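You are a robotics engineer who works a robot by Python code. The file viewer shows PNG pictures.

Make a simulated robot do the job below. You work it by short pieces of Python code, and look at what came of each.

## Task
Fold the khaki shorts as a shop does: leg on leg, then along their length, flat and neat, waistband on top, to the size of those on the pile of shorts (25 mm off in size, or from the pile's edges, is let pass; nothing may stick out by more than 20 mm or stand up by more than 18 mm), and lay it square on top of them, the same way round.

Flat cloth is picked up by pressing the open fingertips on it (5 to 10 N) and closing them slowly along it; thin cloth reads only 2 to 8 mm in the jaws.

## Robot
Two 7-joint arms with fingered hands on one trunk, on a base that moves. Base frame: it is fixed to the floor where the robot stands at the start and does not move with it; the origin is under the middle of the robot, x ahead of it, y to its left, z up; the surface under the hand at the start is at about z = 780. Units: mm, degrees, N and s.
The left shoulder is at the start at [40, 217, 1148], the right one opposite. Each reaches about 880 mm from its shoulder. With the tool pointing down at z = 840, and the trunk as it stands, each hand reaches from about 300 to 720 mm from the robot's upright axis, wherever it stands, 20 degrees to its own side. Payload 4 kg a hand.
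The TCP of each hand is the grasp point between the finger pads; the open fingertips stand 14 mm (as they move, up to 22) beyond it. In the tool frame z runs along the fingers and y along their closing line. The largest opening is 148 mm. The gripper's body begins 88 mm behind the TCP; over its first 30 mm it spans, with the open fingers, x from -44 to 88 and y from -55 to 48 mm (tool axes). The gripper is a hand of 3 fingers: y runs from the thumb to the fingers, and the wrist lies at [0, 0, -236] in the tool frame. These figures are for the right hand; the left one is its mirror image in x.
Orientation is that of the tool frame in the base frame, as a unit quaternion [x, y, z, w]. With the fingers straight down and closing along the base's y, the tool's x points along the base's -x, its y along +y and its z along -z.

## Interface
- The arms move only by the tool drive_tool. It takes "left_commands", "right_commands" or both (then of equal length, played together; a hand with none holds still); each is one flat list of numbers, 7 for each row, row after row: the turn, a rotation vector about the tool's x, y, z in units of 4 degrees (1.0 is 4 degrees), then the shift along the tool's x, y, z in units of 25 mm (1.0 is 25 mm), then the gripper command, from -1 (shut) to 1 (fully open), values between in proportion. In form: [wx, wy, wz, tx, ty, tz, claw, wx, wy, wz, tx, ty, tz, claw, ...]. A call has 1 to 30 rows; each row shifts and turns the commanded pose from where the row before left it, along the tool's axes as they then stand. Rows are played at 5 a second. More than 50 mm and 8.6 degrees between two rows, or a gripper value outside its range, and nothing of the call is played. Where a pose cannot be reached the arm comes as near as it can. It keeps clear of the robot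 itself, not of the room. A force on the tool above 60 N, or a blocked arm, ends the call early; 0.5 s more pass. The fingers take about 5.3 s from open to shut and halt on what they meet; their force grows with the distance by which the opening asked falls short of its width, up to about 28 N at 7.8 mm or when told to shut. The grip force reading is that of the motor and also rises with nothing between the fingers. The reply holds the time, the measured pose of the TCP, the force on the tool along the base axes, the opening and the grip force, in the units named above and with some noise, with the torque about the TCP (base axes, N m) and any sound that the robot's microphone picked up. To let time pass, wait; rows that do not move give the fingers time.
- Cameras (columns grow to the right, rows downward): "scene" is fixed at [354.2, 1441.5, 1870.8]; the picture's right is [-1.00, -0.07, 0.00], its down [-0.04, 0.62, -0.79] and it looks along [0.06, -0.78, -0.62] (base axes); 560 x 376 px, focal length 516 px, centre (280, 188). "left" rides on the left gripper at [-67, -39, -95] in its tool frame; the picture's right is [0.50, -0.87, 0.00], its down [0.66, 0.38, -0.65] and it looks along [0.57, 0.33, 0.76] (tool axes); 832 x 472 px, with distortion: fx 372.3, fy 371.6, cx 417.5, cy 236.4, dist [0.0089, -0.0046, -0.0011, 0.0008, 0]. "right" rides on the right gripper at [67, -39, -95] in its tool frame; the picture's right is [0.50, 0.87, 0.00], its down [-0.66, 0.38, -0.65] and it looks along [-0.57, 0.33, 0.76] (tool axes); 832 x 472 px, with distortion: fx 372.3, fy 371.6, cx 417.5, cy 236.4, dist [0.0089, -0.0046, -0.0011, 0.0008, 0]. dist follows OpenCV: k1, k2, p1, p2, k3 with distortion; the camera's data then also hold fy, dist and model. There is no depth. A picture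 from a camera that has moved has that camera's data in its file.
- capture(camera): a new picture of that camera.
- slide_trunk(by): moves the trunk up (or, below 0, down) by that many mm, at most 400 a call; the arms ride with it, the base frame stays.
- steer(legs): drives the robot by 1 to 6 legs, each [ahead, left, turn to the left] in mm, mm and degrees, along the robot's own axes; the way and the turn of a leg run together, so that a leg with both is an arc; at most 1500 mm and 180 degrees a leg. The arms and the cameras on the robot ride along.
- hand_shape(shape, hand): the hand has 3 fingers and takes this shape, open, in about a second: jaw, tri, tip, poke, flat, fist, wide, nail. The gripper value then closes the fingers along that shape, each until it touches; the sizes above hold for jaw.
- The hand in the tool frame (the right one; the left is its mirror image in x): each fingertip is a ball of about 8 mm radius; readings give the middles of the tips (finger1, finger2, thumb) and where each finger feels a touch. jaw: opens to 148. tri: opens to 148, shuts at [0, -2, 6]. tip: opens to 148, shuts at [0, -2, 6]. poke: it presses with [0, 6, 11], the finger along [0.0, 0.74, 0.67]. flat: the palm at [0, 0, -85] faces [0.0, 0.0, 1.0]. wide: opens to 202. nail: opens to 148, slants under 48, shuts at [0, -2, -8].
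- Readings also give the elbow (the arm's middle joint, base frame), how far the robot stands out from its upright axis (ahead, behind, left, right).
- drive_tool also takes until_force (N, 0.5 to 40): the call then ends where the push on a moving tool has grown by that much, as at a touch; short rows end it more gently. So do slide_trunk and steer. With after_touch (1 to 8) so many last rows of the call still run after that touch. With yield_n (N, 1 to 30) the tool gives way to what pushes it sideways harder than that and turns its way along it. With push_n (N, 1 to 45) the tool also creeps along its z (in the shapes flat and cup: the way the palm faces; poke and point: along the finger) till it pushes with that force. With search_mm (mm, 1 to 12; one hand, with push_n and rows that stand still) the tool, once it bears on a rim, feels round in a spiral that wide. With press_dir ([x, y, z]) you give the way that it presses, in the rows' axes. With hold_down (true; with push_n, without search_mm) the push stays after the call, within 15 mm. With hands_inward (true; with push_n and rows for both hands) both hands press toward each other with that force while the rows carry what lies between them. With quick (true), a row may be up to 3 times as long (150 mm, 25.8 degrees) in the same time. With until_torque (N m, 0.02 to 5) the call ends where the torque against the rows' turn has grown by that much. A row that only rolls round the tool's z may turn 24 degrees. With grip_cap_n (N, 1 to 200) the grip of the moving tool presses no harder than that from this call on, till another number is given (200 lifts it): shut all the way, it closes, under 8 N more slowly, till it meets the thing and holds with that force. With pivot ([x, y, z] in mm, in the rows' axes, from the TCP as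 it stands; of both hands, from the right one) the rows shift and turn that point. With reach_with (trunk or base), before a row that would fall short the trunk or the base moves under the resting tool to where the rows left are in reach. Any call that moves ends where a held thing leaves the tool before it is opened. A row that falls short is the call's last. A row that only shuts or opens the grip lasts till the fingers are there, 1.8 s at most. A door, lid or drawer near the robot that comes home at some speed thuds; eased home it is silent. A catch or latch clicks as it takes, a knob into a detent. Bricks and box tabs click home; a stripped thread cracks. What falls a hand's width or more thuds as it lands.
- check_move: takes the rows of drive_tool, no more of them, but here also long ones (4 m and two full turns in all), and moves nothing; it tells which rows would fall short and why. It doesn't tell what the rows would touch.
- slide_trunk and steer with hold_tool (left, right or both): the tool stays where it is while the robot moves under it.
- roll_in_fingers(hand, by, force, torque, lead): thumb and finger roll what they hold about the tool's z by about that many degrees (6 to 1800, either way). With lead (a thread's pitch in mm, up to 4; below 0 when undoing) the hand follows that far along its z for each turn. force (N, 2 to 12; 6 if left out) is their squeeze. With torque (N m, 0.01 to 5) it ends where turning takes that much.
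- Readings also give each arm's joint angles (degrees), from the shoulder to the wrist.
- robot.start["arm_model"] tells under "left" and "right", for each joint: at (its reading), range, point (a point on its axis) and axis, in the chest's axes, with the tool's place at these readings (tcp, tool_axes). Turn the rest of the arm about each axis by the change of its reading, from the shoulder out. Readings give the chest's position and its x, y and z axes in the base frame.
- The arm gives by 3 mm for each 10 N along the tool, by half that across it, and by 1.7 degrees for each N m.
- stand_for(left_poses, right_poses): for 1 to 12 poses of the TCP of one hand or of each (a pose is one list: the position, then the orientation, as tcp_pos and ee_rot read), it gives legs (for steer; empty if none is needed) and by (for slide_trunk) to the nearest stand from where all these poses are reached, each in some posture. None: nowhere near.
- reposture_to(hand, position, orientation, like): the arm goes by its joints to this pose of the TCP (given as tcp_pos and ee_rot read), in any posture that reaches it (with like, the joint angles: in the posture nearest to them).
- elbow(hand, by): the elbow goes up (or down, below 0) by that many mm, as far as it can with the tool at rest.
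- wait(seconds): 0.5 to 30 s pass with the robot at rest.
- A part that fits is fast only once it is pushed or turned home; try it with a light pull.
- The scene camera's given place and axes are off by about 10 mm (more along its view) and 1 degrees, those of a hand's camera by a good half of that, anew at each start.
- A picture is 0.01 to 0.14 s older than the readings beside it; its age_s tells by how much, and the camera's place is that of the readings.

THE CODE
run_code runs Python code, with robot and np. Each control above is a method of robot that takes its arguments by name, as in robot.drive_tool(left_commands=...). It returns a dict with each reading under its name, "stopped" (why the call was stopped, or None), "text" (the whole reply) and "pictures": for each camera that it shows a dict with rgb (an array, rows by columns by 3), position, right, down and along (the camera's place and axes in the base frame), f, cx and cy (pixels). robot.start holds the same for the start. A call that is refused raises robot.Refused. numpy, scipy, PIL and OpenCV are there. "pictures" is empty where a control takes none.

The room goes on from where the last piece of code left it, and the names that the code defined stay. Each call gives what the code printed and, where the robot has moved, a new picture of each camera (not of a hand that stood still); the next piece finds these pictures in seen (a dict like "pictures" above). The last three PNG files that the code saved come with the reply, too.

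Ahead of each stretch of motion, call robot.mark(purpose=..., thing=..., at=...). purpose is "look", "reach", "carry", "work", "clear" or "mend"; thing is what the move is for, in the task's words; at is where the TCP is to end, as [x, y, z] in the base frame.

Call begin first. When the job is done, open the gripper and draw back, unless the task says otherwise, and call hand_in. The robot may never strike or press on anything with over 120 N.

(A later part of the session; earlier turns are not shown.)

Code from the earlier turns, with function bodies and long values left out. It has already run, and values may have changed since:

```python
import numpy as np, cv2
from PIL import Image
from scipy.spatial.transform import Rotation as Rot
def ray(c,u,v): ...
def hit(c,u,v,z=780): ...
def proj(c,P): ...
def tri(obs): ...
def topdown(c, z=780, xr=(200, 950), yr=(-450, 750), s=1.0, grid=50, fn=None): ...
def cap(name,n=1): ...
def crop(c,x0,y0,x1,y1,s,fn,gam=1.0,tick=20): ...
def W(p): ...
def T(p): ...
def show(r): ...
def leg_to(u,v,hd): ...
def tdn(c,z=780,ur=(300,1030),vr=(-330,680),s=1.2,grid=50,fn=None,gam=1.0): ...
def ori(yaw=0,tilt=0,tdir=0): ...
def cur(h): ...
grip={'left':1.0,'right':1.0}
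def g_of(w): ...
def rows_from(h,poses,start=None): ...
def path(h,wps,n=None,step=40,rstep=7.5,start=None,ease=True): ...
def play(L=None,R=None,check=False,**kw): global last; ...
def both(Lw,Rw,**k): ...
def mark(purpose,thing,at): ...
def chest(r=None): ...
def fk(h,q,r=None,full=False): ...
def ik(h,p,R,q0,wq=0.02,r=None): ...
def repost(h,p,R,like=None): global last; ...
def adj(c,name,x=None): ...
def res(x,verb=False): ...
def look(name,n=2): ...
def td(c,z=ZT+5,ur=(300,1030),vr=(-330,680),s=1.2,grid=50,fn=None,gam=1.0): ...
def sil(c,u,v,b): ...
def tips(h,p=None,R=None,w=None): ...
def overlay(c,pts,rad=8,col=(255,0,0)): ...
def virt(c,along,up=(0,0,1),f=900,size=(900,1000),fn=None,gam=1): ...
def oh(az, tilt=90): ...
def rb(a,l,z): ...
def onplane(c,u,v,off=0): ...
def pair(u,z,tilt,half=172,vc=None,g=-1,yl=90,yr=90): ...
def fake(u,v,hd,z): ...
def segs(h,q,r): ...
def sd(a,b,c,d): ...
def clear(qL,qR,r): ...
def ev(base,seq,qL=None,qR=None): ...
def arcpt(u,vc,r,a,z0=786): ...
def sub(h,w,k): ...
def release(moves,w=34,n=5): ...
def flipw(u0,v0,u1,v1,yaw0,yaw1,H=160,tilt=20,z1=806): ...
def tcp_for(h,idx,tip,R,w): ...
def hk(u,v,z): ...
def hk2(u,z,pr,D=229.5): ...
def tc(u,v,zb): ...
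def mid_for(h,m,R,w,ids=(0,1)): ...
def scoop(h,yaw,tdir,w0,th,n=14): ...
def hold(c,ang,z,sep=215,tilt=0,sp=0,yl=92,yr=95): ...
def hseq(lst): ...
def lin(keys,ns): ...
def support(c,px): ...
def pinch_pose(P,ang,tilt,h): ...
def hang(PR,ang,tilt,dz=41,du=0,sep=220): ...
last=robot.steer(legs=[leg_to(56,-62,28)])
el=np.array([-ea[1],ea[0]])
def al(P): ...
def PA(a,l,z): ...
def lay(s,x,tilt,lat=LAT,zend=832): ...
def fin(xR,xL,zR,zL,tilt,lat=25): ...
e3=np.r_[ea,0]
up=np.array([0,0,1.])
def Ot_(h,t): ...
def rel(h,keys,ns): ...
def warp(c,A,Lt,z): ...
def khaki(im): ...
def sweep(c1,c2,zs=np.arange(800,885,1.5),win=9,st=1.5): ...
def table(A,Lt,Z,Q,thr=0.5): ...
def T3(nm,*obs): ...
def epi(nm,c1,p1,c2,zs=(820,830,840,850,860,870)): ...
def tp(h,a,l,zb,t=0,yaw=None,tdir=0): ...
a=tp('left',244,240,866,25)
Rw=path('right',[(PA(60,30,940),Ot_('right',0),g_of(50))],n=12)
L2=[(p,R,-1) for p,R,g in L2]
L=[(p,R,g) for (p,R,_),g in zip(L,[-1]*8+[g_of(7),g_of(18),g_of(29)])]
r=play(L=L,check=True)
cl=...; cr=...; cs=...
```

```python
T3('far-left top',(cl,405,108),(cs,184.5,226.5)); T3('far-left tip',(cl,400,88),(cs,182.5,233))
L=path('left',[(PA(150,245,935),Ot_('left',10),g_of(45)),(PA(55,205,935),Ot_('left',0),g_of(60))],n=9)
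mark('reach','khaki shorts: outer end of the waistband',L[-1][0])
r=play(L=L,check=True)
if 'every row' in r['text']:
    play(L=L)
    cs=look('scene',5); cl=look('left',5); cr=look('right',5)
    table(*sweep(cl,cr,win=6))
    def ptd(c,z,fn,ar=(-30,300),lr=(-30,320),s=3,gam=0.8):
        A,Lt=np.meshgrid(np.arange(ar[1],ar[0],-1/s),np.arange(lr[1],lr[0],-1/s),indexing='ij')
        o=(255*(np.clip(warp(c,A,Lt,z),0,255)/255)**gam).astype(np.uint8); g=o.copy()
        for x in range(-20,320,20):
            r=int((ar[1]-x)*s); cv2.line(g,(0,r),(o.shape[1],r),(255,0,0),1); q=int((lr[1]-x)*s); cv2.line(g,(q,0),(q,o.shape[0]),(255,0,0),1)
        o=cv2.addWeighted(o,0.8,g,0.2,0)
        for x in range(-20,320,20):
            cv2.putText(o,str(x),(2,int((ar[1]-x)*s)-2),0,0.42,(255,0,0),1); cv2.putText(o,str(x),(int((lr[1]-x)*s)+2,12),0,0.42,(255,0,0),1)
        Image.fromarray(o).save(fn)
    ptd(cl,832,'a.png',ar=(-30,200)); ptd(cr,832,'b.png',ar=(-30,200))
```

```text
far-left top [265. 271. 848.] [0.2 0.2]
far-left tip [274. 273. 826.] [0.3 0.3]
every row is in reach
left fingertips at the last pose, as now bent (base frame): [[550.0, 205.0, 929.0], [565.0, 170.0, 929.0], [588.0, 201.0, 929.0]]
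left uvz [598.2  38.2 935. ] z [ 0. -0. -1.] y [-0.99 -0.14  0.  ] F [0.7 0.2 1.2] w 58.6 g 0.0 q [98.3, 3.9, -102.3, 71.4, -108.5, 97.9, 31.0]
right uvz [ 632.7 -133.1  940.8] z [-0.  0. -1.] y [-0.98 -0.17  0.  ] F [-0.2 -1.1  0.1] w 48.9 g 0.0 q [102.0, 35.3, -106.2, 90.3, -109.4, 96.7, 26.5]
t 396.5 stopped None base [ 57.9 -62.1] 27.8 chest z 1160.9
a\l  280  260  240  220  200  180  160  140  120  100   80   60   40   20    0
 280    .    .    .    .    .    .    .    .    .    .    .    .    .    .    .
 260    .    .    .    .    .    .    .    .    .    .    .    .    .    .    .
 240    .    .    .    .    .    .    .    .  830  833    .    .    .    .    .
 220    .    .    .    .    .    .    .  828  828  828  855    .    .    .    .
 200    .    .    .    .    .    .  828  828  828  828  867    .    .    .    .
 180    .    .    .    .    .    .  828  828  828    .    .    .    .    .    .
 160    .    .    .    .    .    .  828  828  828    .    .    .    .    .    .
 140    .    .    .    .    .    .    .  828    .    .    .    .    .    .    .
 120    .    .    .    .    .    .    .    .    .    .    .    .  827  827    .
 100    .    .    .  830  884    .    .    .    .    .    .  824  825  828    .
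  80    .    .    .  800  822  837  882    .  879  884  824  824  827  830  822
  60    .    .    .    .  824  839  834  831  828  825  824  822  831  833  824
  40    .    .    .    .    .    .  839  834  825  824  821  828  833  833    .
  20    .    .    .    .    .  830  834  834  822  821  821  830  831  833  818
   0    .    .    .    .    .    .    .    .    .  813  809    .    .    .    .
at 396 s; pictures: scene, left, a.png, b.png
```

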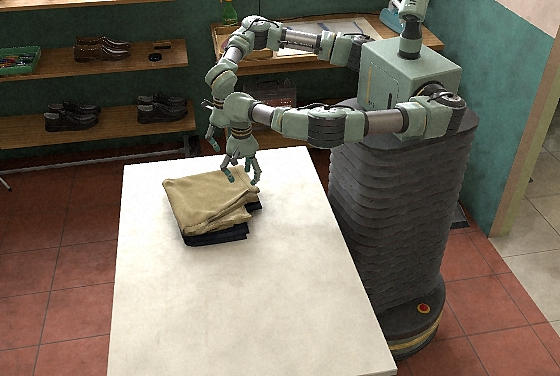

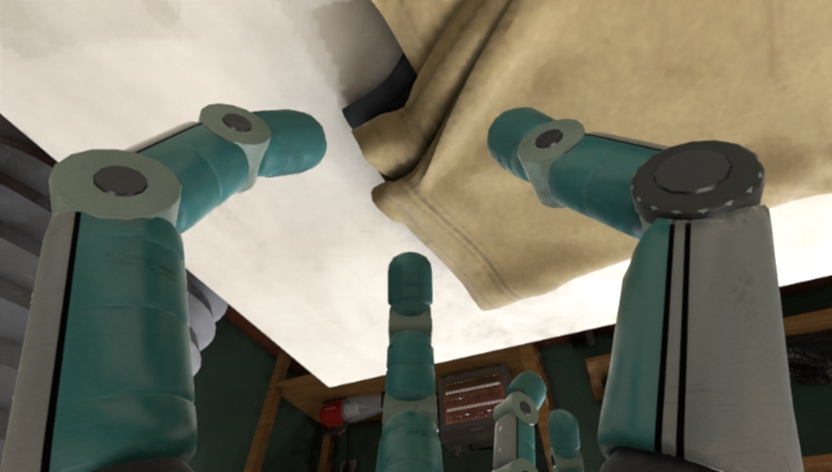

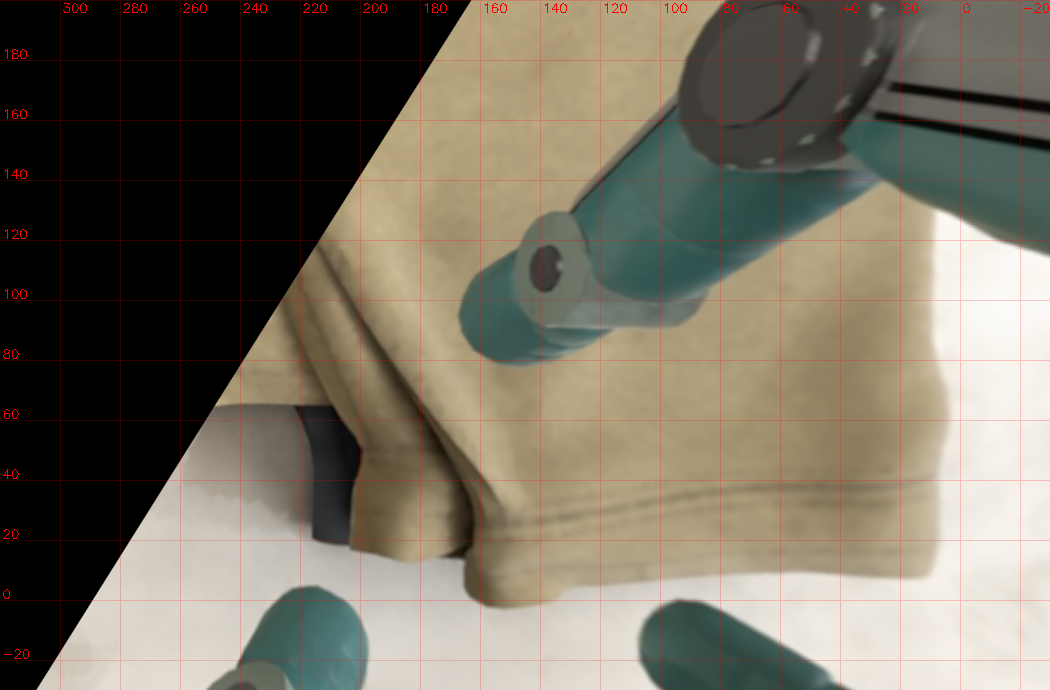

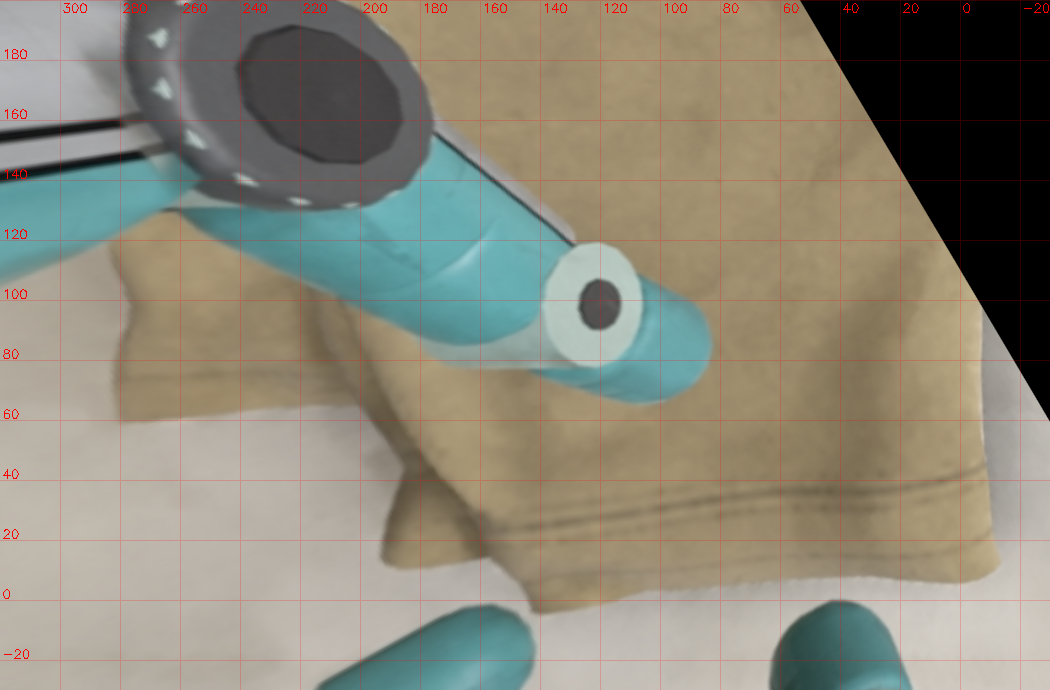

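```python
Ow=Rot.from_euler('z',10,degrees=True)*ori(15,0,0)
pw=PA(38,14,836)
print([al(t) for t in tips('right',pw,Ow,34)])
Rw=path('right',[(pw+[0,0,36],Ow,g_of(36)),(pw,Ow,g_of(34))],n=13)
mark('reach','khaki shorts: waistband at the centre fold',pw)
r=play(R=Rw,check=True)
if 'every row' in r['text']:
    play(R=Rw)
    cl=look('left',1); crop(cl,380,180,680,440,3.5,'a.png',gam=0.8,tick=50)
```

```text
[array([ 55.,  31., 830.]), array([ 14.,  20., 830.]), array([ 44., -10., 830.])]
every row is in reach
right fingertips at the last pose, as now bent (base frame): [[601.0, 6.0, 829.0], [644.0, 43.0, 829.0], [654.0, -14.0, 829.0]]
left uvz [597.9  38.9 934.7] z [ 0. -0. -1.] y [-0.99 -0.14  0.  ] F [ 0.4 -0.2  0.8] w 58.6 g 0.1 q [98.2, 4.0, -102.3, 71.5, -108.5, 97.8, 31.0]
right uvz [ 614.2 -152.6  835.3] z [ 0.  0. -1.] y [-0.42  0.91 -0.  ] F [-2.6  0.8  0.2] w 34.0 g 0.0 q [86.3, 39.2, -100.6, 94.7, -121.8, 92.2, 106.9]
t 399.9 stopped None base [ 57.9 -62.1] 27.8 chest z 1161.5
at 400 s; pictures: scene, right, a.png
```

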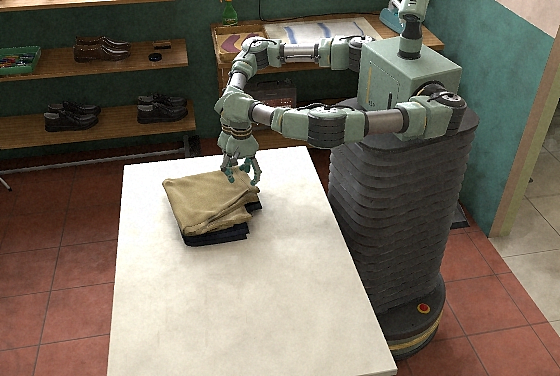

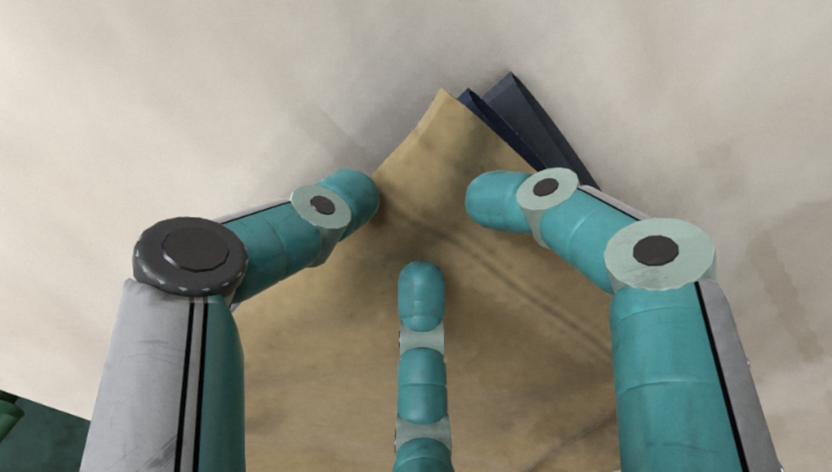

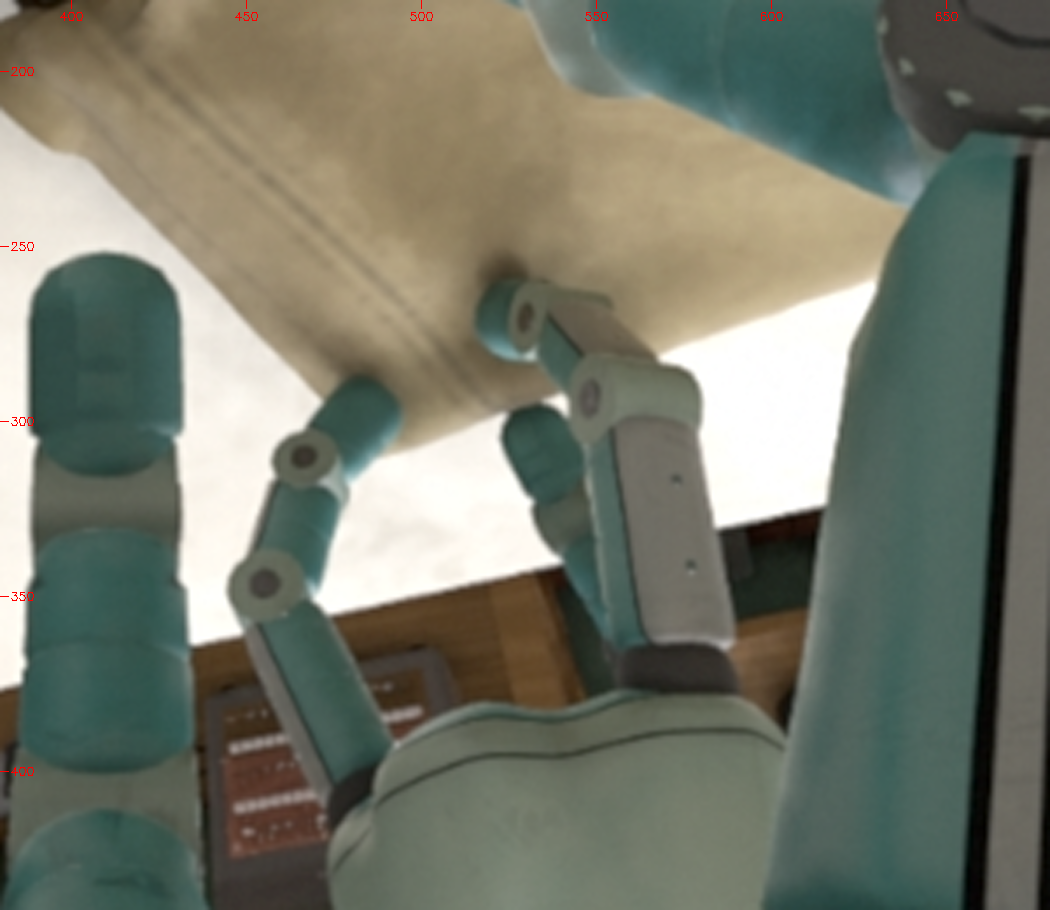

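```python
p1=PA(38,7,834); p2=PA(38,7,829)
mark('work','khaki shorts: square the right side on the pile',PA(25,7,832))
Rw=[(p1,Ow,g_of(36)),(p2,Ow,g_of(36)),(p2,Ow,g_of(34))]+[(p2+np.r_[el,0]*0.8*i,Ow,g_of(w)) for i,w in enumerate(np.linspace(34,0,8)[1:],1)]
Rw+=[Rw[-1]]*2
play(R=Rw)
print(last['right_fingertips'],[al(t) for t in tips('right')])
c0=look('scene',3)
if last['right_gripper_width']>3:
    p,R=cur('right')
    play(R=[(p+e3*a+up*z,Ow,-1) for a,z in [(-1,3),(-4,5),(-8,5),(-12,5),(-13,4)]])
cs=look('scene',4)
Image.fromarray(np.vstack([crop(c0,150,160,275,252,6,None,gam=0.7,tick=10),crop(cs,150,160,275,252,6,None,gam=0.7,tick=10)])).save('c.png')
```

```text
left uvz [597.9  38.9 934.6] z [ 0. -0. -1.] y [-0.99 -0.14  0.  ] F [ 0.6 -0.6  1.2] w 58.6 g 0.1 q [98.2, 4.0, -102.3, 71.5, -108.5, 97.8, 31.0]
right uvz [ 614.  -154.2  830.1] z [ 0. -0. -1.] y [-0.42  0.91 -0.  ] F [-1.7 -0.6  1.5] w 21.1 g 27.5 q [85.7, 39.3, -100.6, 94.5, -122.2, 91.7, 106.9]
t 403.0 stopped None base [ 57.9 -62.1] 27.8 chest z 1161.5
[[6.5, 3.1, -0.2], [-8.6, 3.8, 1.3], [0.7, -11.2, 2.3]] [array([ 31.,  14., 830.]), array([ 45.,  18., 829.]), array([ 40.,   1., 828.])]
left uvz [598.2  38.9 934.6] z [ 0. -0. -1.] y [-0.99 -0.14  0.  ] F [ 0.1 -0.3  1.5] w 58.6 g 0.1 q [98.2, 4.0, -102.3, 71.5, -108.5, 97.8, 31.0]
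right uvz [ 601.4 -156.   833.3] z [-0.01  0.   -1.  ] y [-0.42  0.91  0.01] F [-1.   1.1 -0.5] w 20.2 g 28.2 q [85.9, 40.5, -100.4, 97.6, -122.4, 92.4, 108.5]
t 404.4 stopped None base [ 57.9 -62.1] 27.8 chest z 1161.5
at 404 s; pictures: scene, right, c.png
```

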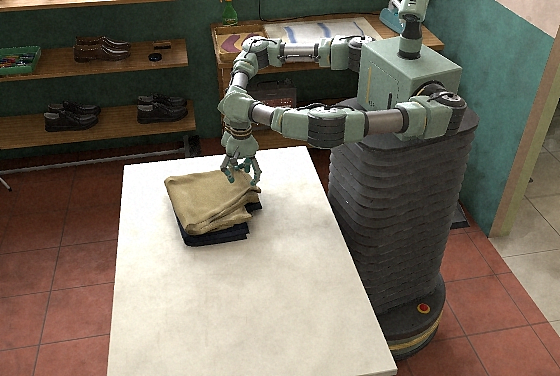

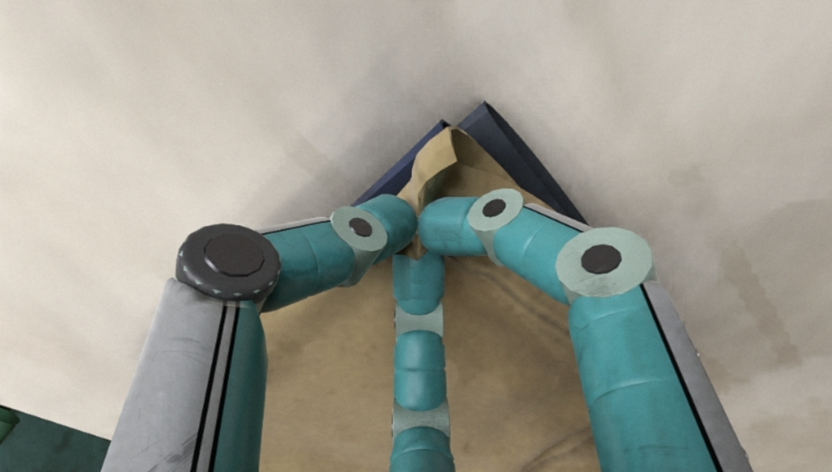

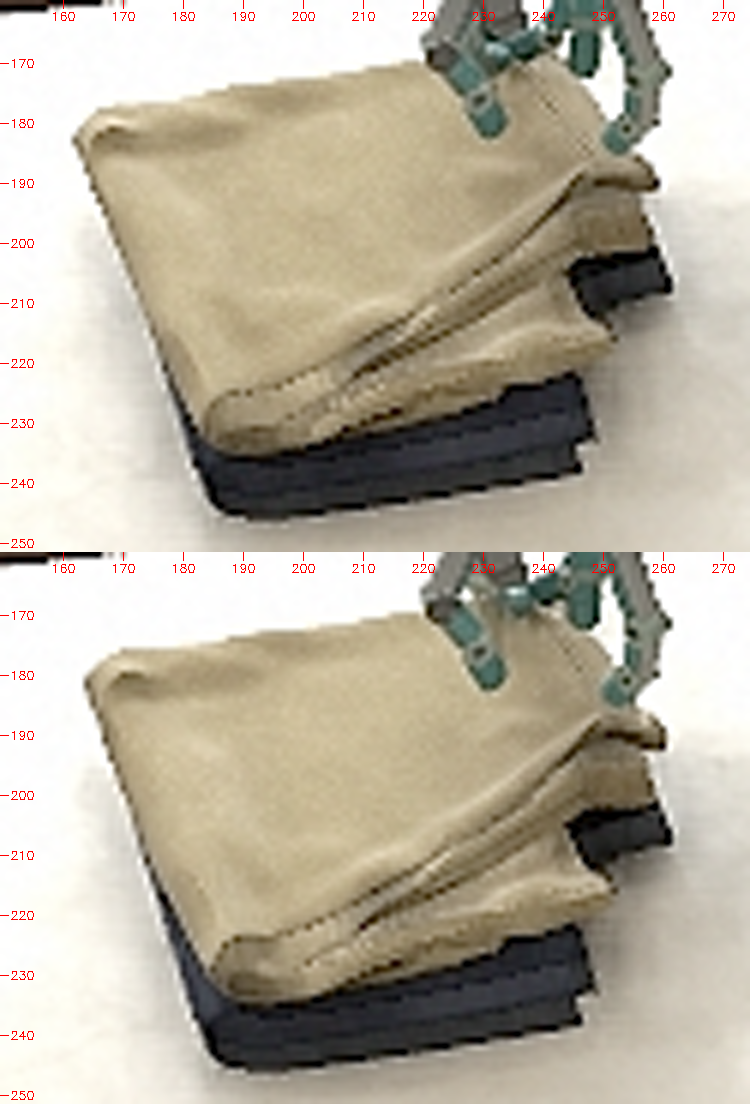

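```python
p,R=cur('right')
Rw=[(p+e3*-1.5+up*z,Ow,g_of(w)) for z,w in [(-1,20),(-1,24),(0,29),(2,34),(6,40)]]
grip['right']=g_of(40)
Rw+=path('right',[(p+up*45,Ow,g_of(52)),(PA(120,15,930),Rot.from_euler('z',10,degrees=True)*ori(55,6,0),g_of(75)),(PA(225,20,930),Ot_('right',16),g_of(100))],n=15,start=Rw[-1][:2])
pl,Rl=cur('left')
L=[(pl,Rl,grip['left'])]*6+path('left',[(PA(225,262,925),Ot_('left',20),g_of(100))],n=14)
mark('clear','khaki shorts',Rw[-1][0])
r=play(L=L,R=Rw,check=True)
if 'every row' in r['text']:
    play(L=L,R=Rw)
    cs=look('scene',5); cl=look('left',5); cr=look('right',5)
    SW=sweep(cl,cr,win=6); table(*SW)
    ptd(cl,836,'a.png'); ptd(cr,836,'b.png'); crop(cs,155,135,285,255,8,'c.png',gam=0.7,tick=10)
```

```text
every row is in reach
left fingertips at the last pose, as now bent (base frame): [[670.0, 338.0, 914.0], [696.0, 278.0, 913.0], [732.0, 329.0, 933.0]]
right fingertips at the last pose, as now bent (base frame): [[800.0, 88.0, 929.0], [793.0, 102.0, 928.0], [809.0, 101.0, 931.0]]
left uvz [755.  123.2 925.3] z [ 0.34  0.06 -0.94] y [-0.93 -0.13 -0.34] F [ 0.4 -0.4  0.3] w 98.8 g 0.1 q [93.0, -0.8, -103.1, 40.7, -114.0, 80.2, 15.9]
right uvz [ 797.1 -113.9  930.7] z [ 0.27  0.04 -0.96] y [-0.95 -0.17 -0.27] F [-0.6 -0.5  0.3] w 98.0 g 0.2 q [95.8, 23.2, -104.5, 55.8, -112.4, 82.9, 12.8]
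t 409.7 stopped None base [ 57.9 -62.1] 27.8 chest z 1161.5
a\l  280  260  240  220  200  180  160  140  120  100   80   60   40   20    0
 280    .    .    .    .    .    .    .    .    .    .    .    .    .  806    .
 260    .    .  857  843  843  851  848  869  839  839  833  836  858  815    .
 240    .    .  830  834  839  840  822  855  836  833  828  831  831    .    .
 220  813    .    .  831  831  830  831  828  828  830  828  830  830  836    .
 200    .  828  827  830  830  828  830  828  828  828  828  828  831  834    .
 180  821  833    .    .  831  828    .    .    .    .  828  828  830  884  830
 160  806  833  857  837  857    .    .    .    .    .    .  828  828  830    .
 140  806  830    .    .    .    .    .    .    .    .    .    .  828  830    .
 120    .    .    .    .    .    .  827  827  827    .    .    .    .    .  824
 100    .    .    .  824  857  834  827  825  827  869  825    .    .    .    .
  80    .    .  849    .  834  834  830  828  827  824  824  824  822    .    .
  60    .    .    .    .  822  837  834  830  828  824    .  825  822  827    .
  40    .    .    .    .    .    .  840  834  828  825  825  825  822    .    .
  20    .    .    .    .    .    .    .    .    .  822  827    .    .    .    .
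   0    .    .    .    .    .    .  818    .    .    .  815    .    .    .    .
at 410 s; pictures: scene, right, left, a.png, b.png, c.png
```

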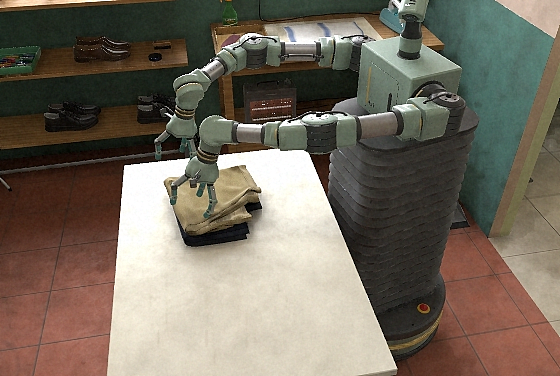

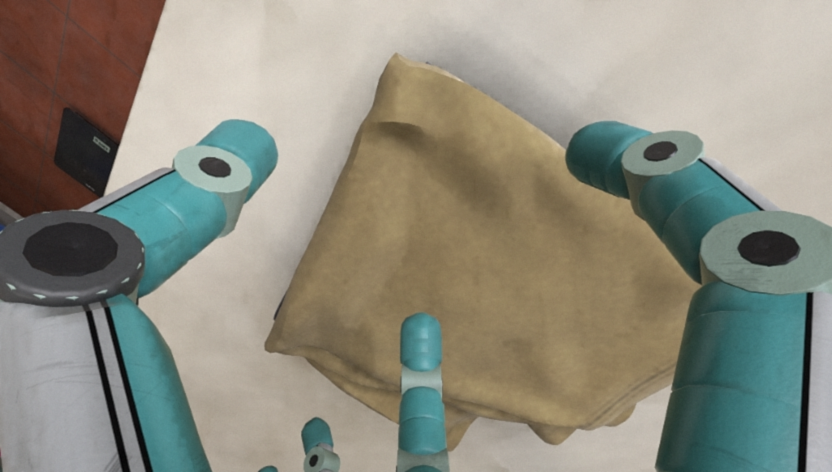

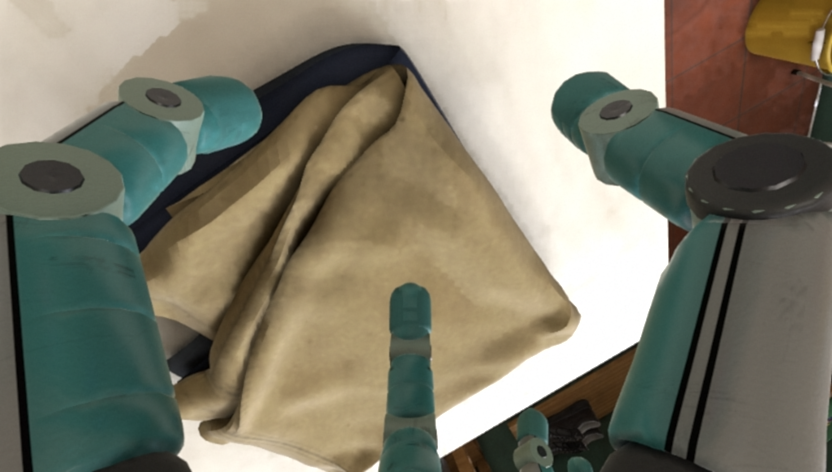

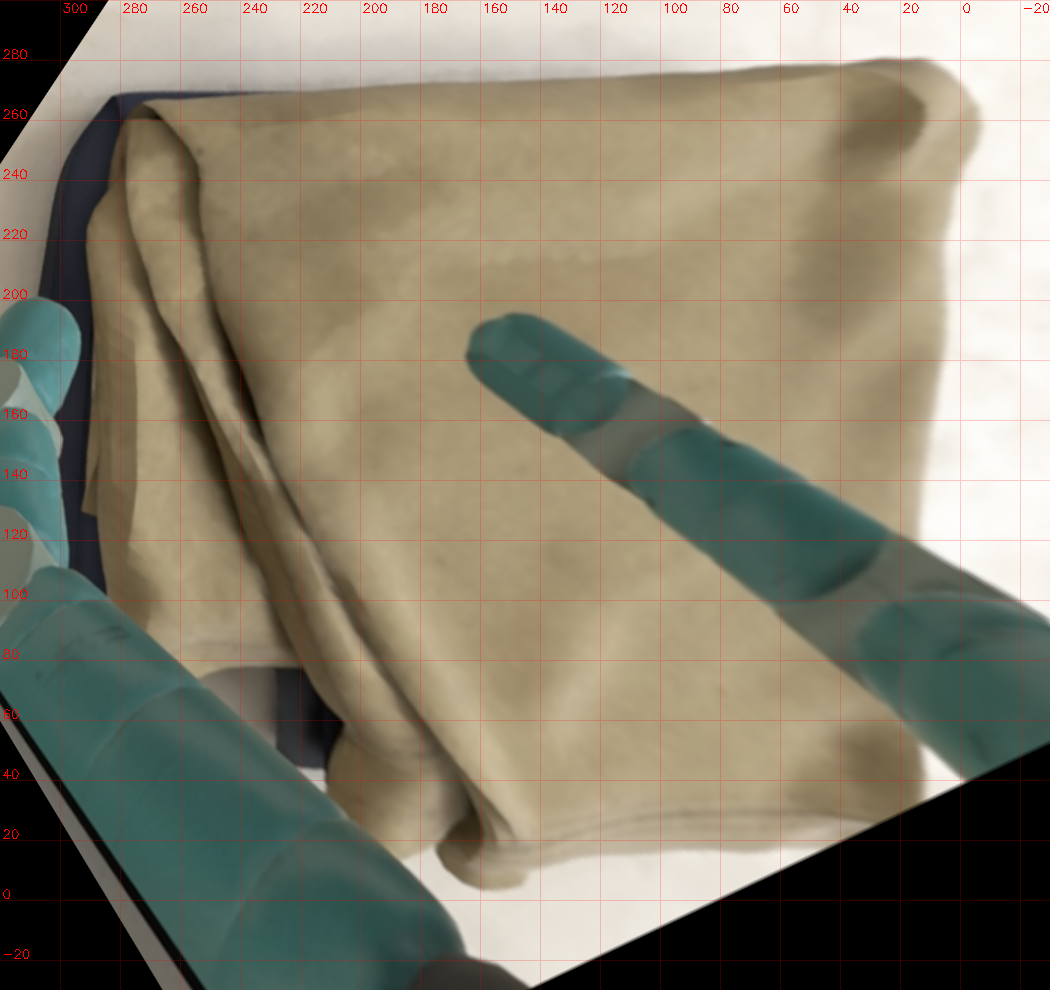

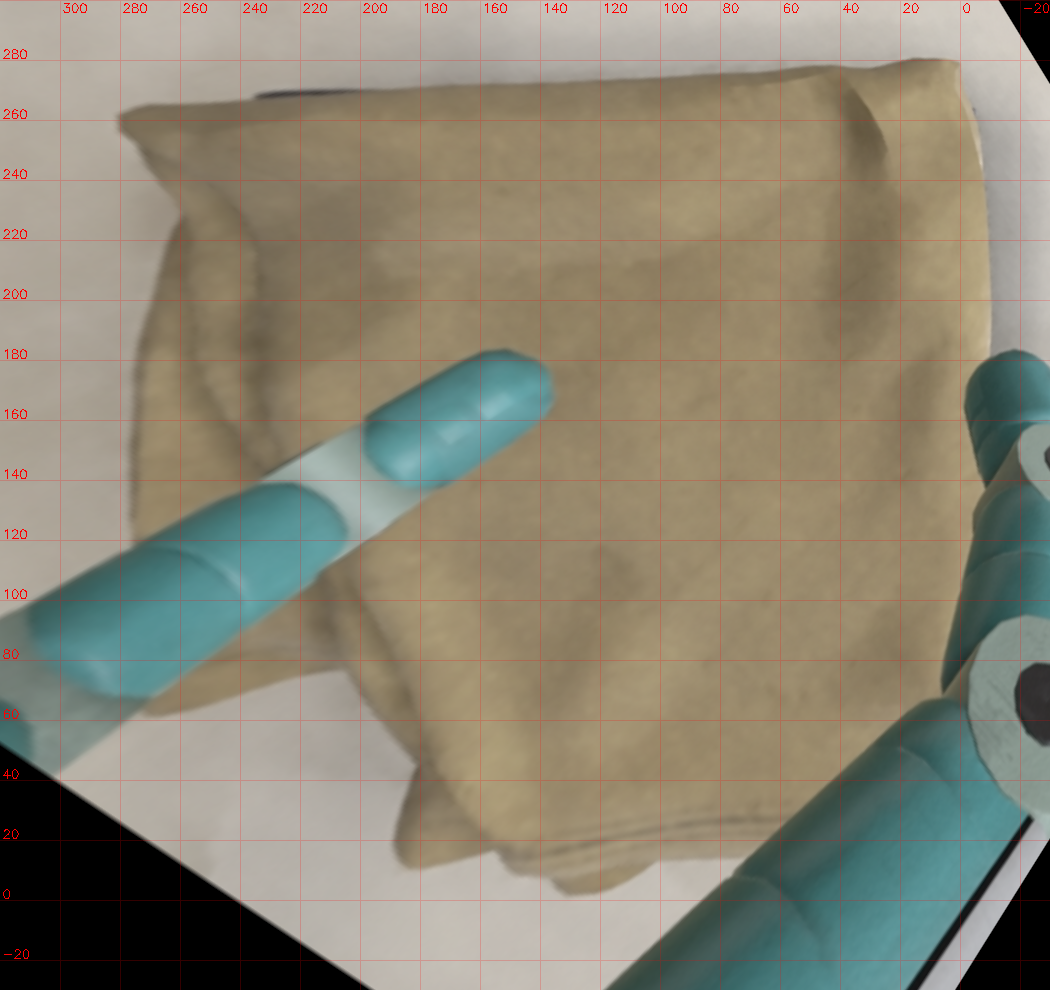

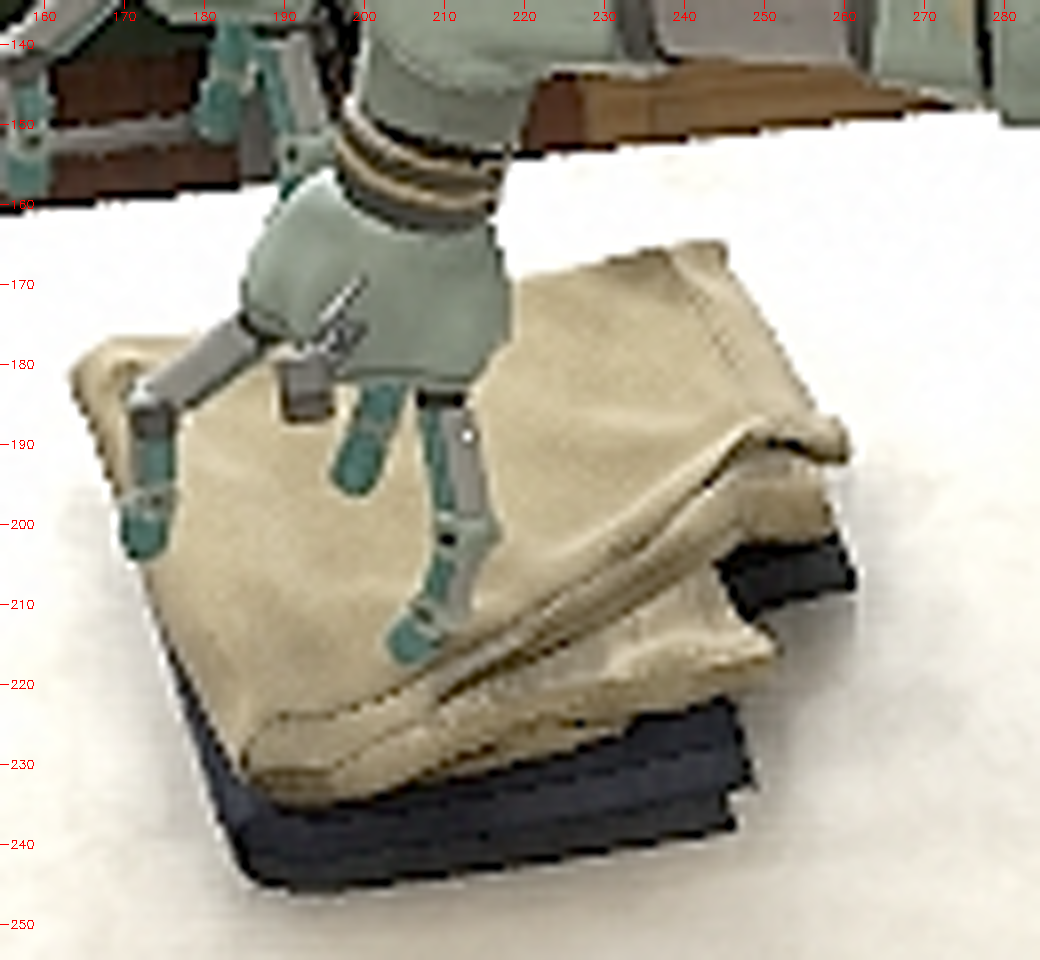

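```python
crop(cl,350,40,450,150,9,'a.png',gam=0.8,tick=10)
crop(cr,255,300,355,400,9,'b.png',gam=0.8,tick=10)
Image.fromarray(np.hstack([crop(cl,515,280,595,360,7,None,gam=0.8,tick=10),crop(cr,345,40,485,180,4,None,gam=0.8,tick=20)])).save('c.png')
print(al(cl['position']),al(cr['position']))
```

```text
[ 232.  322. 1030.] [ 242.  -46. 1034.]
at 410 s; pictures: a.png, b.png, c.png
```

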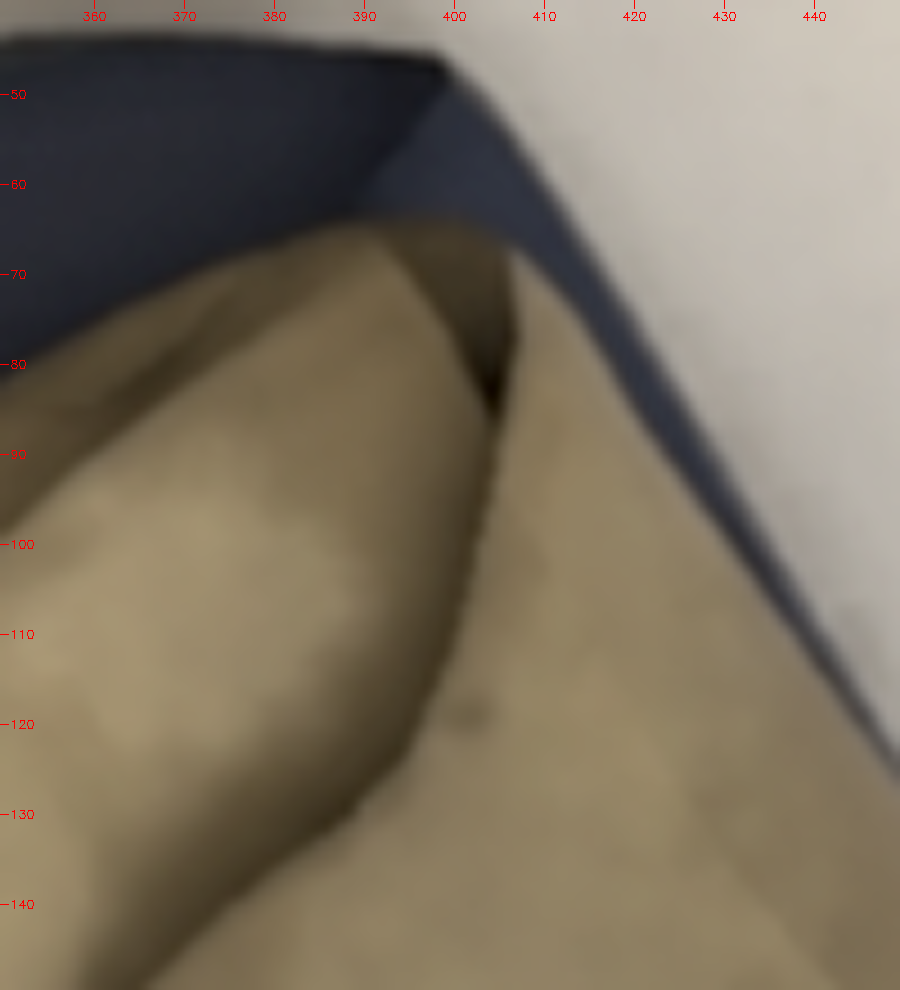

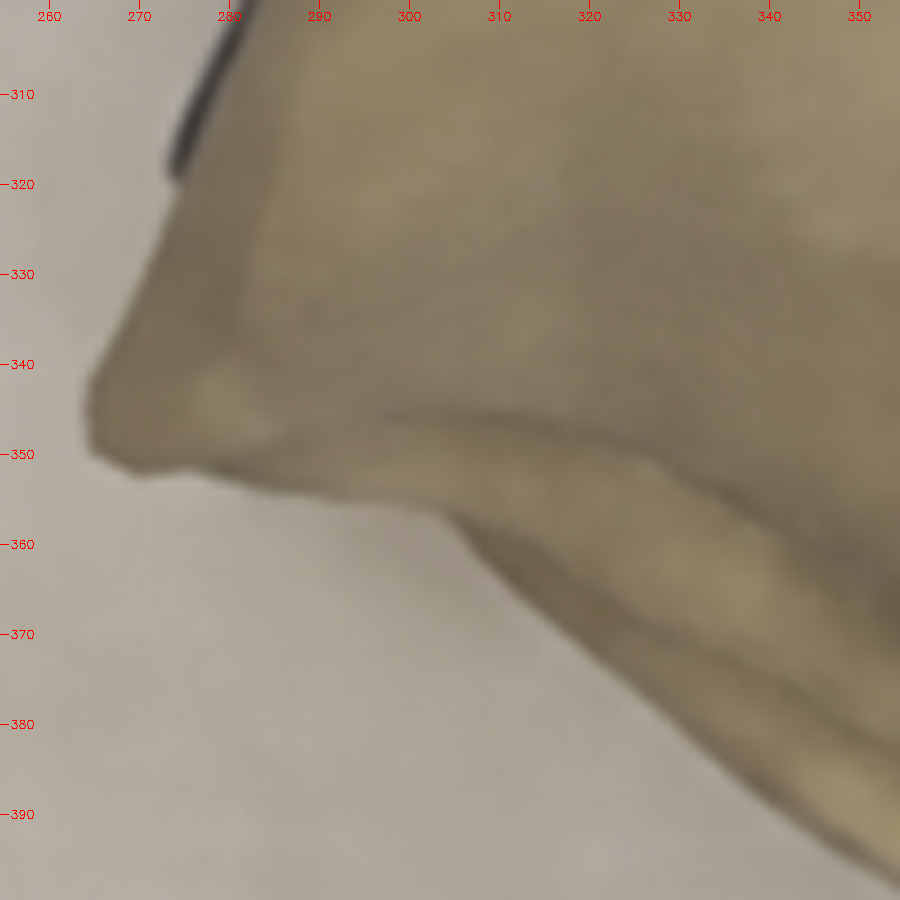

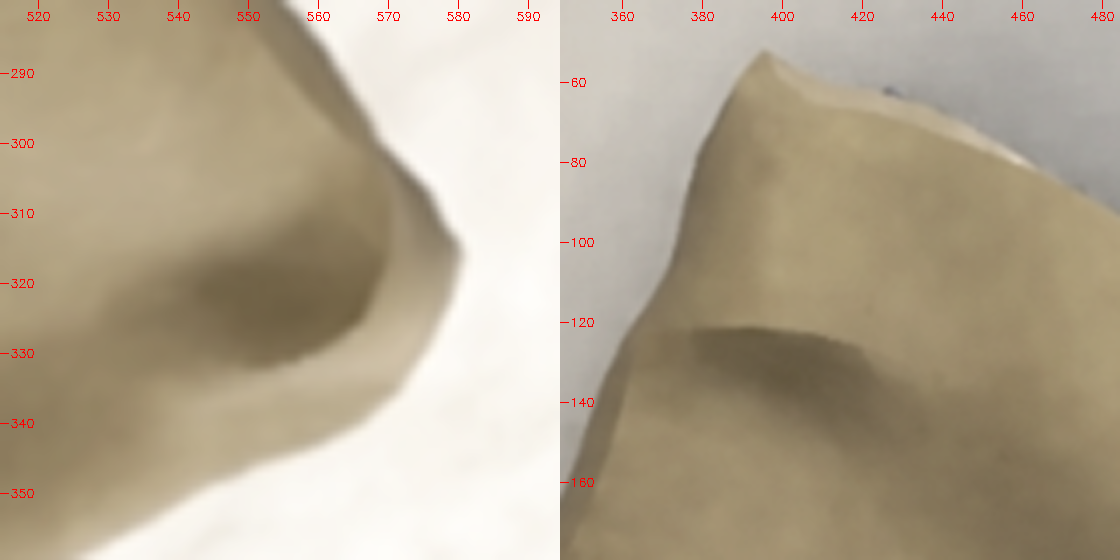

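```python
rim=np.array([(264,345),(270,352),(278,351),(288,348),(300,345),(315,346),(326,350),(340,358)],float)
for px in [(406,75),(404,90),(401,108),(395,122),(388,130),(375,139)]:
    best=min(((abs(q[1]-np.interp(q[0],rim[:,0],rim[:,1]))+(10 if q[0]<264 else 0),z) for z in np.arange(820,865,.5) for q in [proj(cr,hit(cl,*px,z))]))
    print(px,al(hit(cl,*px,best[1])),round(best[0],1))
aL=tp('left',252,205,852,25); aR=tp('right',255,62,852,24)
L=path('left',[(aL[0]+up*30,aL[1],g_of(22)),aL],n=18)+[tp('left',252,205,z,25) for z in (843,834,828,825)]
Rw=path('right',[(aR[0]+up*30,aR[1],g_of(22)),aR],n=18)+[tp('right',255,62,z,24) for z in (843,834,828,825)]
for S in (L,Rw):
    for i in range(len(S)): S[i]=(S[i][0],S[i][1],g_of(max(0,98-5.5*(i+1))))
L2=[tp('left',252,205,825,25)]*2+[tp('left',252+3*s,205+77*s,825,25) for s in np.linspace(0,1,13)[1:]]
R2=[tp('right',255,62,825,24)]*2+[tp('right',255-2*s,62-63*s,825,24) for s in np.linspace(0,1,13)[1:]]
r=play(L=L+L2[1::2],R=Rw+R2[1::2],check=True)
if 'every row' in r['text']:
    mark('reach','khaki shorts: the fold',Rw[-1][0])
    play(L=L,R=Rw)
    mark('work','khaki shorts: smooth the fold',R2[-1][0])
    play(L=L2,R=R2,push_n=2.5)
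    print(al(tips('left').mean(0)),al(tips('right').mean(0)))
    cs=look('scene',3); crop(cs,150,135,285,255,8,'c.png',gam=0.7,tick=10)
```

```text
(406, 75) [263. 271. 839.] 0.4
(404, 90) [258. 267. 843.] 0.0
(401, 108) [252. 261. 844.] 0.2
(395, 122) [246. 256. 840.] 0.1
(388, 130) [240. 254. 836.] 0.2
(375, 139) [232. 252. 830.] 0.2
left hand would fall short: row 11, 13, 18, 21 (row 11: the arm is stretched; short by 7.0 mm and 0.0 degrees; another posture of the arm reaches the last pose; with reach_with the robot looks for a place from which the rows are in reach)
left fingertips at the last pose, as now bent (base frame): [[672.0, 380.0, 822.0], [714.0, 291.0, 822.0], [764.0, 369.0, 859.0]]
right fingertips at the last pose, as now bent (base frame): [[831.0, 32.0, 821.0], [789.0, 123.0, 821.0], [882.0, 111.0, 857.0]]
at 410 s; pictures: scene
```

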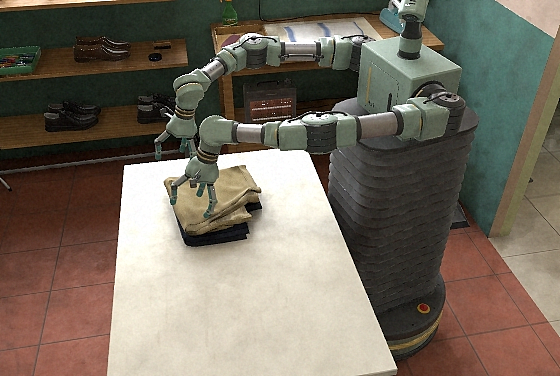

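```python
tL=31
aL=tp('left',251,205,852,tL); aR=tp('right',255,62,852,24)
L=path('left',[(aL[0]+up*30-e3*8,aL[1],g_of(22)),aL],n=15)+[tp('left',251,205,z,tL) for z in (843,834,828,825)]
Rw=path('right',[(aR[0]+up*30,aR[1],g_of(22)),aR],n=15)+[tp('right',255,62,z,24) for z in (843,834,828,825)]
for S in (L,Rw):
    for i in range(len(S)): S[i]=(S[i][0],S[i][1],g_of(max(0,98-5.6*(i+1))))
L2=[tp('left',251,205,825,tL)]*2+[tp('left',251+4*s,205+77*s,825,tL) for s in np.linspace(0,1,13)[1:]]
R2=[tp('right',255,62,825,24)]*2+[tp('right',255-2*s,62-63*s,825,24) for s in np.linspace(0,1,13)[1:]]
r=play(L=L+L2[1::2],R=Rw+R2[1::2],check=True)
if 'every row' in r['text']:
    mark('reach','khaki shorts: the fold',Rw[-1][0])
    play(L=L,R=Rw)
    mark('work','khaki shorts: smooth the fold',R2[-1][0])
    play(L=L2,R=R2,push_n=2.5)
    print(al(tips('left').mean(0)),al(tips('right').mean(0)))
    cs=look('scene',3); crop(cs,150,135,285,255,8,'c.png',gam=0.7,tick=10)
```

```text
every row is in reach
left fingertips at the last pose, as now bent (base frame): [[674.0, 380.0, 819.0], [715.0, 291.0, 819.0], [762.0, 367.0, 864.0]]
right fingertips at the last pose, as now bent (base frame): [[832.0, 32.0, 821.0], [789.0, 123.0, 821.0], [882.0, 111.0, 857.0]]
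left uvz [789.5  70.8 839.4] z [ 0.5   0.09 -0.86] y [-0.85 -0.15 -0.51] F [-0.2 -0.3  2.1] w 0.0 g 27.9 q [81.6, -11.6, -103.7, 26.9, -121.9, 62.2, 28.4]
right uvz [817.8 -68.2 840.5] z [ 0.4   0.07 -0.91] y [-0.9  -0.16 -0.41] F [-0.5 -0.4  2. ] w 0.0 g 27.8 q [85.0, 17.5, -102.9, 50.9, -119.8, 66.6, 25.2]
t 414.1 stopped None base [ 57.9 -62.1] 27.8 chest z 1161.5
left uvz [779.  149.9 836. ] z [ 0.5   0.09 -0.86] y [-0.85 -0.15 -0.51] F [ 0.2 -0.3  0.3] w 0.0 g 28.1 q [83.3, 2.2, -104.7, 43.3, -123.9, 60.8, 32.8]
right uvz [ 825.6 -130.4  838.5] z [ 0.4   0.07 -0.91] y [-0.9  -0.16 -0.41] F [-0.9  2.   1.6] w 0.0 g 28.7 q [84.9, 24.8, -102.4, 54.2, -118.4, 65.2, 21.0]
t 417.6 stopped None base [ 57.9 -62.1] 27.8 chest z 1161.5
[256. 283. 830.] [253.  -1. 832.]
at 418 s; pictures: scene, right, left, c.png
```

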